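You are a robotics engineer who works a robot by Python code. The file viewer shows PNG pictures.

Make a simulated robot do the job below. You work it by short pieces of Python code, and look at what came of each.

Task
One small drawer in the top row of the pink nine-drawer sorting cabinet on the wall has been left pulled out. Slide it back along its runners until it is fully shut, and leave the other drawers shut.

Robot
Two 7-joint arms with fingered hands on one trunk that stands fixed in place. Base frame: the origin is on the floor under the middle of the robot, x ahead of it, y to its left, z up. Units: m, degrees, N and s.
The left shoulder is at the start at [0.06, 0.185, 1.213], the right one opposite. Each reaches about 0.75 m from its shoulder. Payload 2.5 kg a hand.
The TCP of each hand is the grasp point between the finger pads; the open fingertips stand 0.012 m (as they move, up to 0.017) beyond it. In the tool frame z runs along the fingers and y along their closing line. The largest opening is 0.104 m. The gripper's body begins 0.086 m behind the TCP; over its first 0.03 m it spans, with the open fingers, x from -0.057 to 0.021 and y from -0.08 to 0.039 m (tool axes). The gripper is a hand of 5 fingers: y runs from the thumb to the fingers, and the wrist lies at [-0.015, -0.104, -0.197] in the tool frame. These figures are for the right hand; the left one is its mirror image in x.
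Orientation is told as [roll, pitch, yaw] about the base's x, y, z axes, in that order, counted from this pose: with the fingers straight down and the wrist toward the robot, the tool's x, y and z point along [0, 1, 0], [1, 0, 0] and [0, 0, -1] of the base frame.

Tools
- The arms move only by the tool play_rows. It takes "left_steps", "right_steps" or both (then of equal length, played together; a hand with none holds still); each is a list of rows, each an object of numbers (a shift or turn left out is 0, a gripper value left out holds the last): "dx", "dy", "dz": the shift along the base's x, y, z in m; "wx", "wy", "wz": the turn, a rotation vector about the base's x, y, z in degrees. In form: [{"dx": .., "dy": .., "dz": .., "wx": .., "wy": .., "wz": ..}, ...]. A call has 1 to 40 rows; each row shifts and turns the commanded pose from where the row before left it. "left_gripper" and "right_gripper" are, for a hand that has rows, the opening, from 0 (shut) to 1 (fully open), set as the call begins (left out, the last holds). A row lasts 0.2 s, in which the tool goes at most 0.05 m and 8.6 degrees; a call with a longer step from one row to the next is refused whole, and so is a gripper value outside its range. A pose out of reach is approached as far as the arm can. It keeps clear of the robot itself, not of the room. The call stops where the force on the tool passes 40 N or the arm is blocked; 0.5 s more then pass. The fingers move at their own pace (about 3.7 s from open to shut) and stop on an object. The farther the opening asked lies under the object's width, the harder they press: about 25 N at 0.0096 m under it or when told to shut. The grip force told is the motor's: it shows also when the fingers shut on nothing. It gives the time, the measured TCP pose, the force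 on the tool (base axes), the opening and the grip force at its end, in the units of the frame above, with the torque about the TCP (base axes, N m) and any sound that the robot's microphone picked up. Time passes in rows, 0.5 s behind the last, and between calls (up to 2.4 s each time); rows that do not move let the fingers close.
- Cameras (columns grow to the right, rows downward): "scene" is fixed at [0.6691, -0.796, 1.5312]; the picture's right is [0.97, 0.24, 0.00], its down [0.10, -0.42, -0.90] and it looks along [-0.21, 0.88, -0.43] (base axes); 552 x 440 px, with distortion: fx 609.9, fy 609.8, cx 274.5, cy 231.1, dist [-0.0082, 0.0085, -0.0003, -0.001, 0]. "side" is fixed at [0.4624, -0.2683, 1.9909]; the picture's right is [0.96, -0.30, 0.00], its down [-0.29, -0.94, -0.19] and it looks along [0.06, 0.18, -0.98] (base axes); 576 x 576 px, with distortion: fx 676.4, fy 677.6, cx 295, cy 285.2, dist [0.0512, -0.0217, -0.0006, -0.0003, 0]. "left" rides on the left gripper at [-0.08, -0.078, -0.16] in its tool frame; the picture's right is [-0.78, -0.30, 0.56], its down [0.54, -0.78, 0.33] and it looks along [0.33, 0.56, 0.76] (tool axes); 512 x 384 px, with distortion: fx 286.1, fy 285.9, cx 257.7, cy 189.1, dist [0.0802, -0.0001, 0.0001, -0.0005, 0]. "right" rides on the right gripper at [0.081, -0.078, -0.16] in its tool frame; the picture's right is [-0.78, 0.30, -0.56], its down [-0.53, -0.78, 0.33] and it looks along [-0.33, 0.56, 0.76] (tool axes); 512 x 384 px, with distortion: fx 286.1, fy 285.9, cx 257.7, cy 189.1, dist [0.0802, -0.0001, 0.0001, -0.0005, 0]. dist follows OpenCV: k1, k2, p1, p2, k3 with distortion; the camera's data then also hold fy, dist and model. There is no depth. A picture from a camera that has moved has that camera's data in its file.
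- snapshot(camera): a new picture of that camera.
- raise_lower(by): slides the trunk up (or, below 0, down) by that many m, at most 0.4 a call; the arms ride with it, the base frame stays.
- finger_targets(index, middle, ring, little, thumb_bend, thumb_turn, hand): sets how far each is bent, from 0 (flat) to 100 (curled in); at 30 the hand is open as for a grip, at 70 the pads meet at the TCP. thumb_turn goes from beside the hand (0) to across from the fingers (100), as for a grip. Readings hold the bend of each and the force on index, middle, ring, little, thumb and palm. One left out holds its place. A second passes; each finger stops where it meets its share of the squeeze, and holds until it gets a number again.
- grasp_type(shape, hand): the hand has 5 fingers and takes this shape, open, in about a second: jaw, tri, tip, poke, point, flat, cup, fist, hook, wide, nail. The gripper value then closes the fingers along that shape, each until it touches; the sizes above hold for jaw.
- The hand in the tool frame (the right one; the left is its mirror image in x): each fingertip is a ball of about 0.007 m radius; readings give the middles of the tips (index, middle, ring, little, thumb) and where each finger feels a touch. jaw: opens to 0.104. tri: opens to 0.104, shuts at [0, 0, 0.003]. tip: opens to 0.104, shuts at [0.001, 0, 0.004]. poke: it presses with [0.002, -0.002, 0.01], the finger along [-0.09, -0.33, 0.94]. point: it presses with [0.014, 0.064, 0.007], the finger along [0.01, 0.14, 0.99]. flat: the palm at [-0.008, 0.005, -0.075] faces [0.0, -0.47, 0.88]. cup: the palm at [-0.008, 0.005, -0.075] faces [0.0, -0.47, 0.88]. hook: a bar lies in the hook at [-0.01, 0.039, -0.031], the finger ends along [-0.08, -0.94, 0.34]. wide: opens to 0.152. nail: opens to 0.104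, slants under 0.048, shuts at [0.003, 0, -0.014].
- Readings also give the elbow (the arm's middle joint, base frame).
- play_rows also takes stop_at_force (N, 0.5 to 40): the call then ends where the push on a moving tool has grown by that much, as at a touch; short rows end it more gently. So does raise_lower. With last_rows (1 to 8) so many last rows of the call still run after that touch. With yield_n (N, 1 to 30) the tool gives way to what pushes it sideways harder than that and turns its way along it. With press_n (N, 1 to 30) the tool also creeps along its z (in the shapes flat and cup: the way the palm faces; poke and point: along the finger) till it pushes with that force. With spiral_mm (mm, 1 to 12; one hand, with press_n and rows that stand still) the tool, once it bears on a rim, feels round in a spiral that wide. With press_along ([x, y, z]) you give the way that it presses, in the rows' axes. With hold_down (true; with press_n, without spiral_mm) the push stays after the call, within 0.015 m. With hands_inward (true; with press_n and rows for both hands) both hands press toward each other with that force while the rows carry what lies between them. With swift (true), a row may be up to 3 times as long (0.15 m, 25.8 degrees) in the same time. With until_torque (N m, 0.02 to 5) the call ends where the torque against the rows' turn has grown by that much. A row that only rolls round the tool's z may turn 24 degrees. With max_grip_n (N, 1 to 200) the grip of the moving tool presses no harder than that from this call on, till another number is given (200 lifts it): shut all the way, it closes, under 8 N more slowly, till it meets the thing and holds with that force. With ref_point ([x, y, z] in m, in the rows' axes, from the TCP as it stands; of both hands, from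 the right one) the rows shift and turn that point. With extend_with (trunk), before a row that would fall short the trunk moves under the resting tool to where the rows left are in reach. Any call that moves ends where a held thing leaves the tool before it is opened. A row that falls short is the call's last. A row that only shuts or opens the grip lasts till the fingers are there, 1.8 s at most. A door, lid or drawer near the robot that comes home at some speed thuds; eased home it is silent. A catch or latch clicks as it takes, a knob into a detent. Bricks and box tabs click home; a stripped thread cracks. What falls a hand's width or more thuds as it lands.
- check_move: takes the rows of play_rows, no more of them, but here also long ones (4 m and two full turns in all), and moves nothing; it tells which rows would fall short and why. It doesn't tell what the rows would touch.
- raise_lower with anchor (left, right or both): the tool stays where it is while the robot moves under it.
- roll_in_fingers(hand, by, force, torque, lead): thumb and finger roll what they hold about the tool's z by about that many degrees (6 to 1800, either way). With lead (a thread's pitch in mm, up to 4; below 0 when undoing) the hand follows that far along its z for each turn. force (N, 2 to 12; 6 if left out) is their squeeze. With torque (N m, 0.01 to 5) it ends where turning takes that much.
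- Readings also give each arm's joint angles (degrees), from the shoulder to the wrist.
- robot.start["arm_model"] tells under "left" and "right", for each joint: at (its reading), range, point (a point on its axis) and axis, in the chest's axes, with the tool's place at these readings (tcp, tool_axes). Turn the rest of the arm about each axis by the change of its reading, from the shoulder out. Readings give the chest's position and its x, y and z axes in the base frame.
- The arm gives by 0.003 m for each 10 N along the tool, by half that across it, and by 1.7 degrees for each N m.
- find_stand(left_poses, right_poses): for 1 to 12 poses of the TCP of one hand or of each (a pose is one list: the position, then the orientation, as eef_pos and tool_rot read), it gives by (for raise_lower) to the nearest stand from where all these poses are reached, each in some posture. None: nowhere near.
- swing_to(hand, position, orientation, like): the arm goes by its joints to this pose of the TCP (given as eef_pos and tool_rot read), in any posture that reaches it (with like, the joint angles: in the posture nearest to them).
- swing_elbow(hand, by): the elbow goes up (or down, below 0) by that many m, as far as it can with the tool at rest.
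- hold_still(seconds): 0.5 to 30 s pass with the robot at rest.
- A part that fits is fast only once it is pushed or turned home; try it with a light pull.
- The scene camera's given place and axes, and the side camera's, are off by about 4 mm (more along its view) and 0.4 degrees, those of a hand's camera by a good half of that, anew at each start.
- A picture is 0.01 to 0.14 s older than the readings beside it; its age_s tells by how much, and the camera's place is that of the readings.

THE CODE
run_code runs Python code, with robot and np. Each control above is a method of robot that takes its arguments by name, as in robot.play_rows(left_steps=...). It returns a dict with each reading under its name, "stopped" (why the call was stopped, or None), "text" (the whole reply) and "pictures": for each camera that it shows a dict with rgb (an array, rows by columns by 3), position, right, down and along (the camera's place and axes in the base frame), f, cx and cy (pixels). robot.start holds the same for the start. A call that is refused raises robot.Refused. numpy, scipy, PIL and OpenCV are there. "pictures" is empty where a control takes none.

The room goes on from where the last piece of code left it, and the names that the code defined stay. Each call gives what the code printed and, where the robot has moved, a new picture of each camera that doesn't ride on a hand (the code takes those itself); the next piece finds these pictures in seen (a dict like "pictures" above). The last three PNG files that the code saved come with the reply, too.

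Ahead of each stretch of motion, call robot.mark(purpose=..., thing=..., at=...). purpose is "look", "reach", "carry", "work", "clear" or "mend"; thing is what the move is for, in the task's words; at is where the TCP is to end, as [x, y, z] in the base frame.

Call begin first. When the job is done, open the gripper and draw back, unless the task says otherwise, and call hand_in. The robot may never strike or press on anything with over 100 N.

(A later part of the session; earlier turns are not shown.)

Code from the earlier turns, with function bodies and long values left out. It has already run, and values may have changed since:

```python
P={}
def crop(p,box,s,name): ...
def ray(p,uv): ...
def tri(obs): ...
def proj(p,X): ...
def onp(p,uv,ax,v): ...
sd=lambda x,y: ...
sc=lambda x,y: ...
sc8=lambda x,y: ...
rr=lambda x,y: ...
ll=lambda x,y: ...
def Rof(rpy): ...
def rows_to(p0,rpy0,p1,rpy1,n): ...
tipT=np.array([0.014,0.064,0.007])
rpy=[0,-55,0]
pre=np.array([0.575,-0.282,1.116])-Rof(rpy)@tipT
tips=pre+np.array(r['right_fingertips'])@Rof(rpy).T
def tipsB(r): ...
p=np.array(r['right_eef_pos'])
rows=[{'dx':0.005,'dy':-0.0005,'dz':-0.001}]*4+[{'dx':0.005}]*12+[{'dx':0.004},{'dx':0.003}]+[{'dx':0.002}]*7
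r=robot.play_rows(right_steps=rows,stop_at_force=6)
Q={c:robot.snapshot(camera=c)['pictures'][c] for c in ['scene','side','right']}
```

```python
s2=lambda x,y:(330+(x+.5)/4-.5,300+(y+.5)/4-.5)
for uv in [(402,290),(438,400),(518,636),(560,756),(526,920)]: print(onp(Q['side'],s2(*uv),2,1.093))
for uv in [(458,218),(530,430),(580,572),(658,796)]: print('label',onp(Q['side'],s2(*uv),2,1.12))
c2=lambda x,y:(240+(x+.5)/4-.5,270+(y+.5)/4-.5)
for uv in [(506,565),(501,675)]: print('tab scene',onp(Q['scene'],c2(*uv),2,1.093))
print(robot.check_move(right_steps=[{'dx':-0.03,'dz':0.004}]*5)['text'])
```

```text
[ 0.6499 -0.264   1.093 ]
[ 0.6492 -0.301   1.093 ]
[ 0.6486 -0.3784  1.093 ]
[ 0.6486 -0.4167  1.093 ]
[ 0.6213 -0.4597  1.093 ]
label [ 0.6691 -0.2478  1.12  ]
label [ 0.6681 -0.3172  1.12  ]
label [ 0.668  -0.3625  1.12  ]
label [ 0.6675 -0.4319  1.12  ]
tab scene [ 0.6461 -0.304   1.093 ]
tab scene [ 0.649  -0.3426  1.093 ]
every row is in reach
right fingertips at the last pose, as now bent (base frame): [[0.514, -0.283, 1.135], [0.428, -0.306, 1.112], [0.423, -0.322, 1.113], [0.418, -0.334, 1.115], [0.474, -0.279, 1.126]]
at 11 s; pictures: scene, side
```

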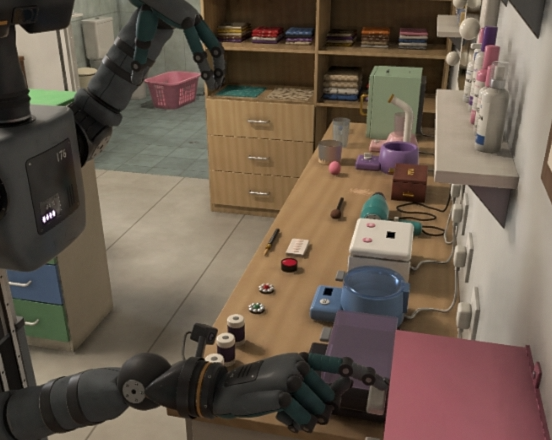

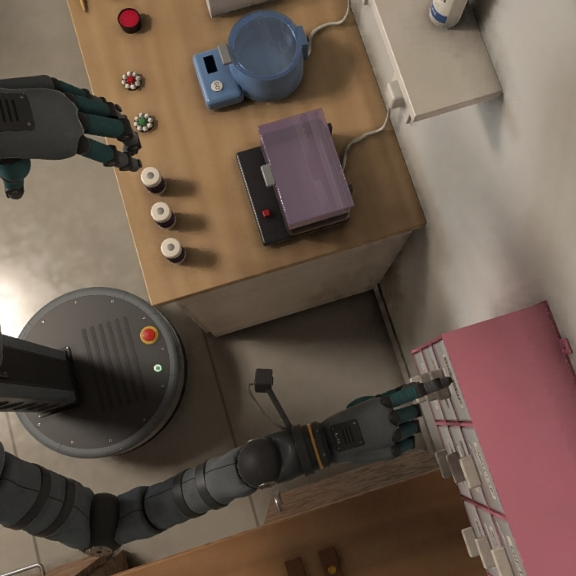

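```python
p=np.array(r['right_eef_pos']);q=p+[-0.13,0,0.015]
robot.mark(purpose='clear',thing='drawer',at=q.round(4).tolist())
r=robot.play_rows(right_steps=rows_to(p,r['right_tool_rot'],q,r['right_tool_rot'],6),right_gripper=1)
print(r['stopped']);print('\n'.join(l for l in r['text'].split('\n') if not l.startswith('left')))
Q={c:robot.snapshot(camera=c)['pictures'][c] for c in ['scene','side','right','left']}
crop(Q['side'],(356,280,576,576),4,'a.png');crop(Q['left'],(350,0,512,110),6,'b.png');crop(Q['right'],(0,0,512,384),2,'c.png')
```

```text
None
time: 12.5
right_eef_pos: [0.4978, -0.297, 1.0828]
right_tool_rot: [-0.1, -55.2, -0.1]
right_wrist_force: [0.5, 0.3, -0.2]
right_wrist_torque: [0.0, -0.01, 0.02]
right_grip_width: 0.096
right_grasp_force: 0.1
right_shape: point
right_bend: [29.0, 100.0, 100.0, 100.0, 99.0, 87.0]
right_finger forces: [0.0, 0.0, 0.0, 0.1, 0.0, 0.1]
right_fingertips: [[0.0132, 0.0638, -0.0003], [-0.0097, -0.008, -0.0567], [-0.0249, -0.0085, -0.0623], [-0.0368, -0.0098, -0.0669], [0.0177, 0.0306, -0.027]]
right_joint angles: [-8.4, 35.5, 15.0, 127.8, -163.0, 30.0, -157.5]
right_elbow: [0.0469, -0.3467, 0.9939]
right joints allow a turn about the tool's z of: [10.0, -40.0]
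trunk travel left (down, up): [-0.768, 0.082]
chest position: [0.0034, -0.0015, 1.2126]
chest axes: [[1.0, 0.0, -0.0024], [0.0, 1.0, 0.0012], [0.0024, -0.0012, 1.0]]
at 13 s; pictures: scene, side, a.png, b.png, c.png
```

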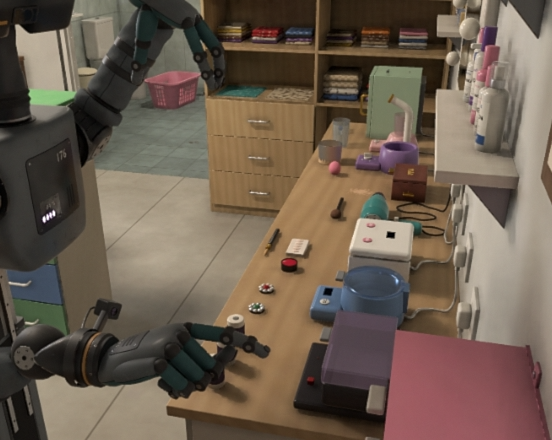

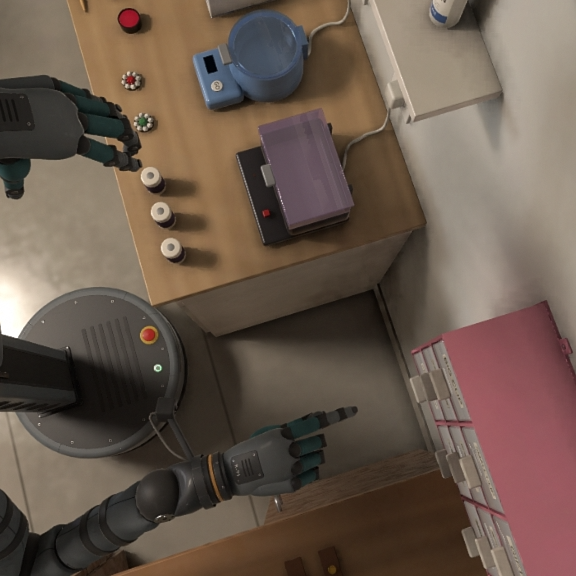

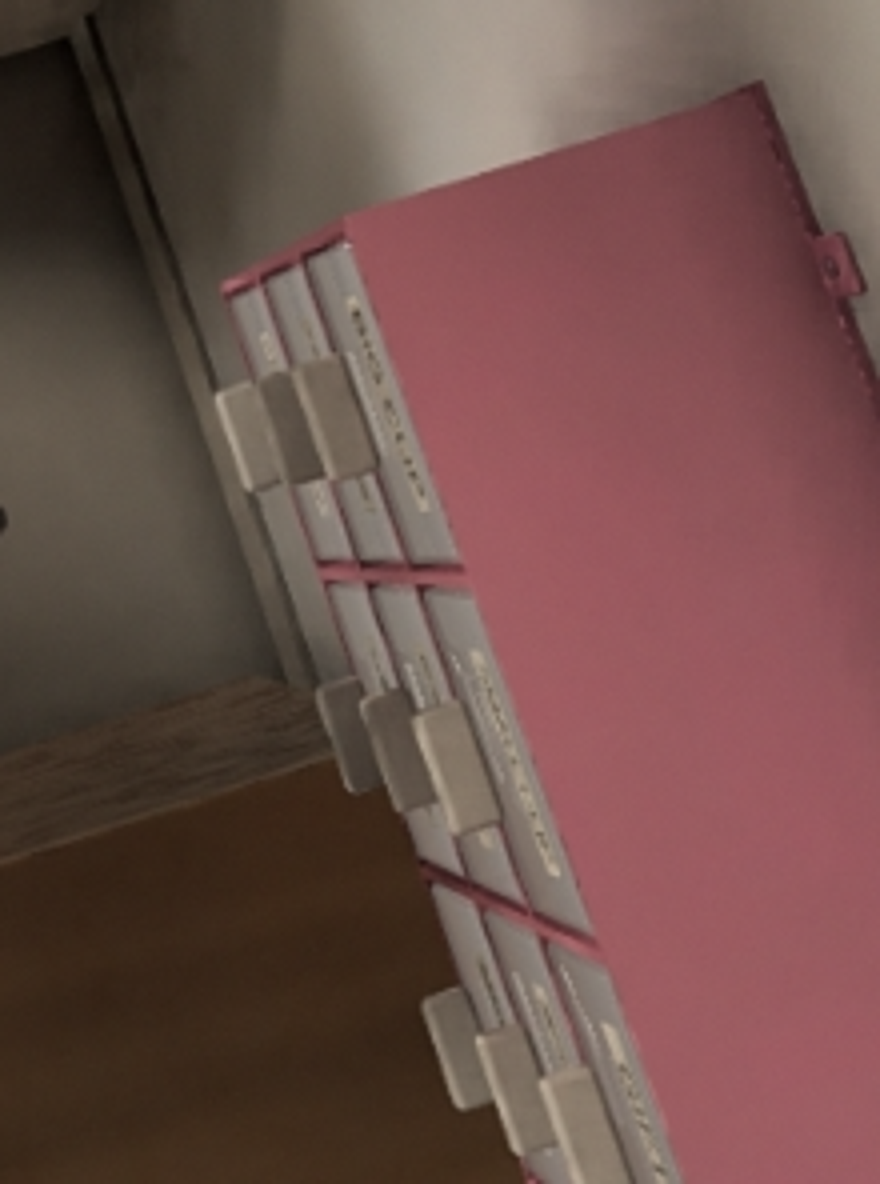

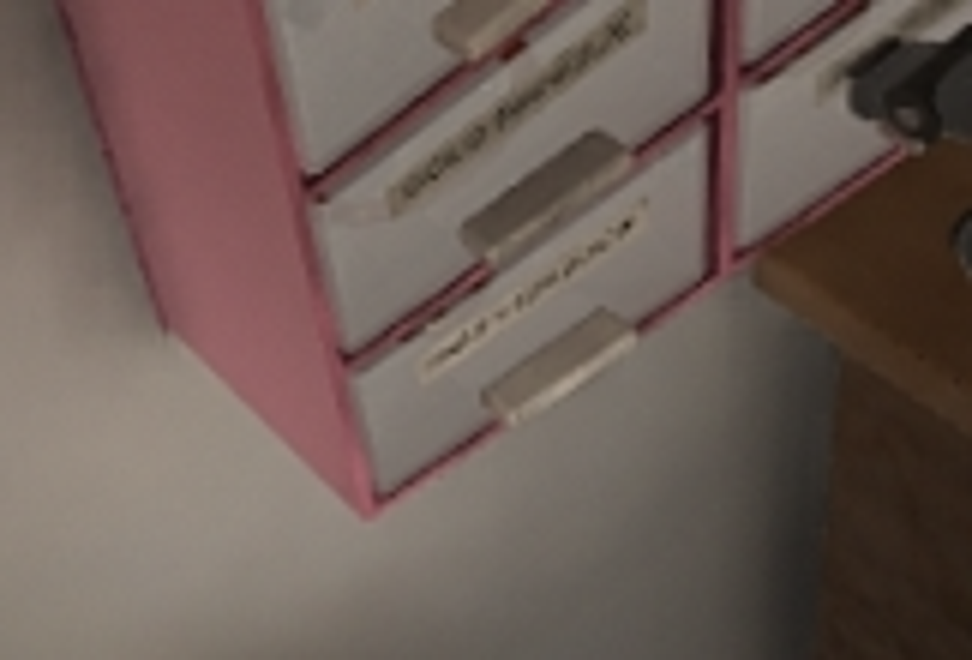

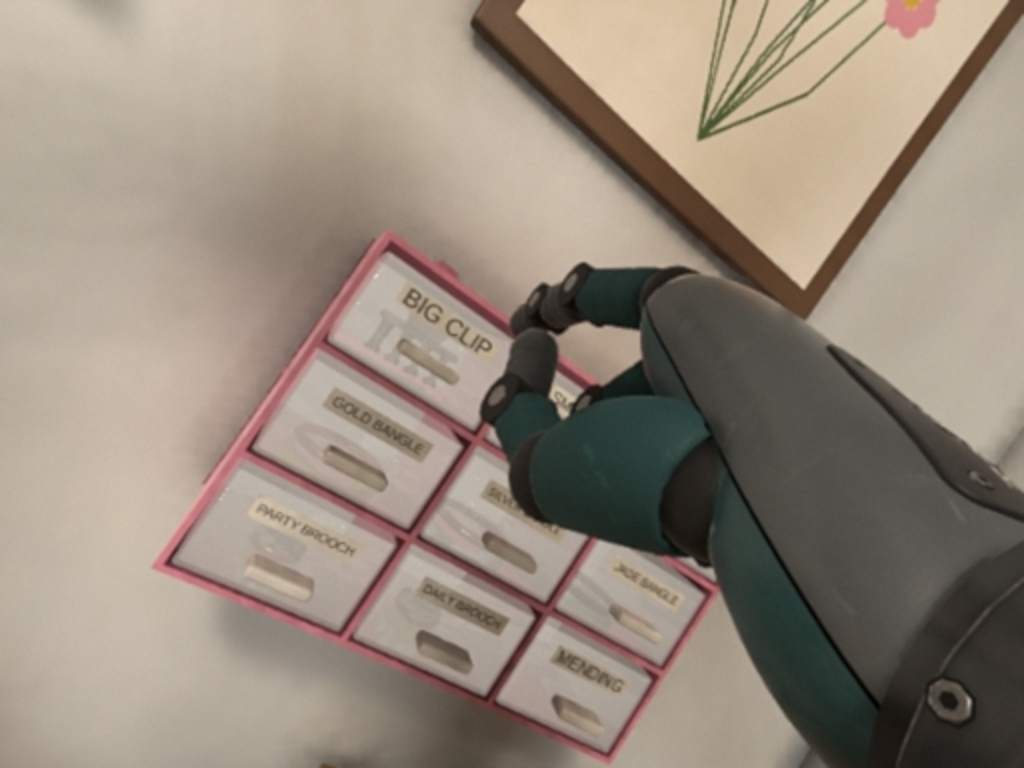

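Request:
hand_in()

```text
Handed in.
```

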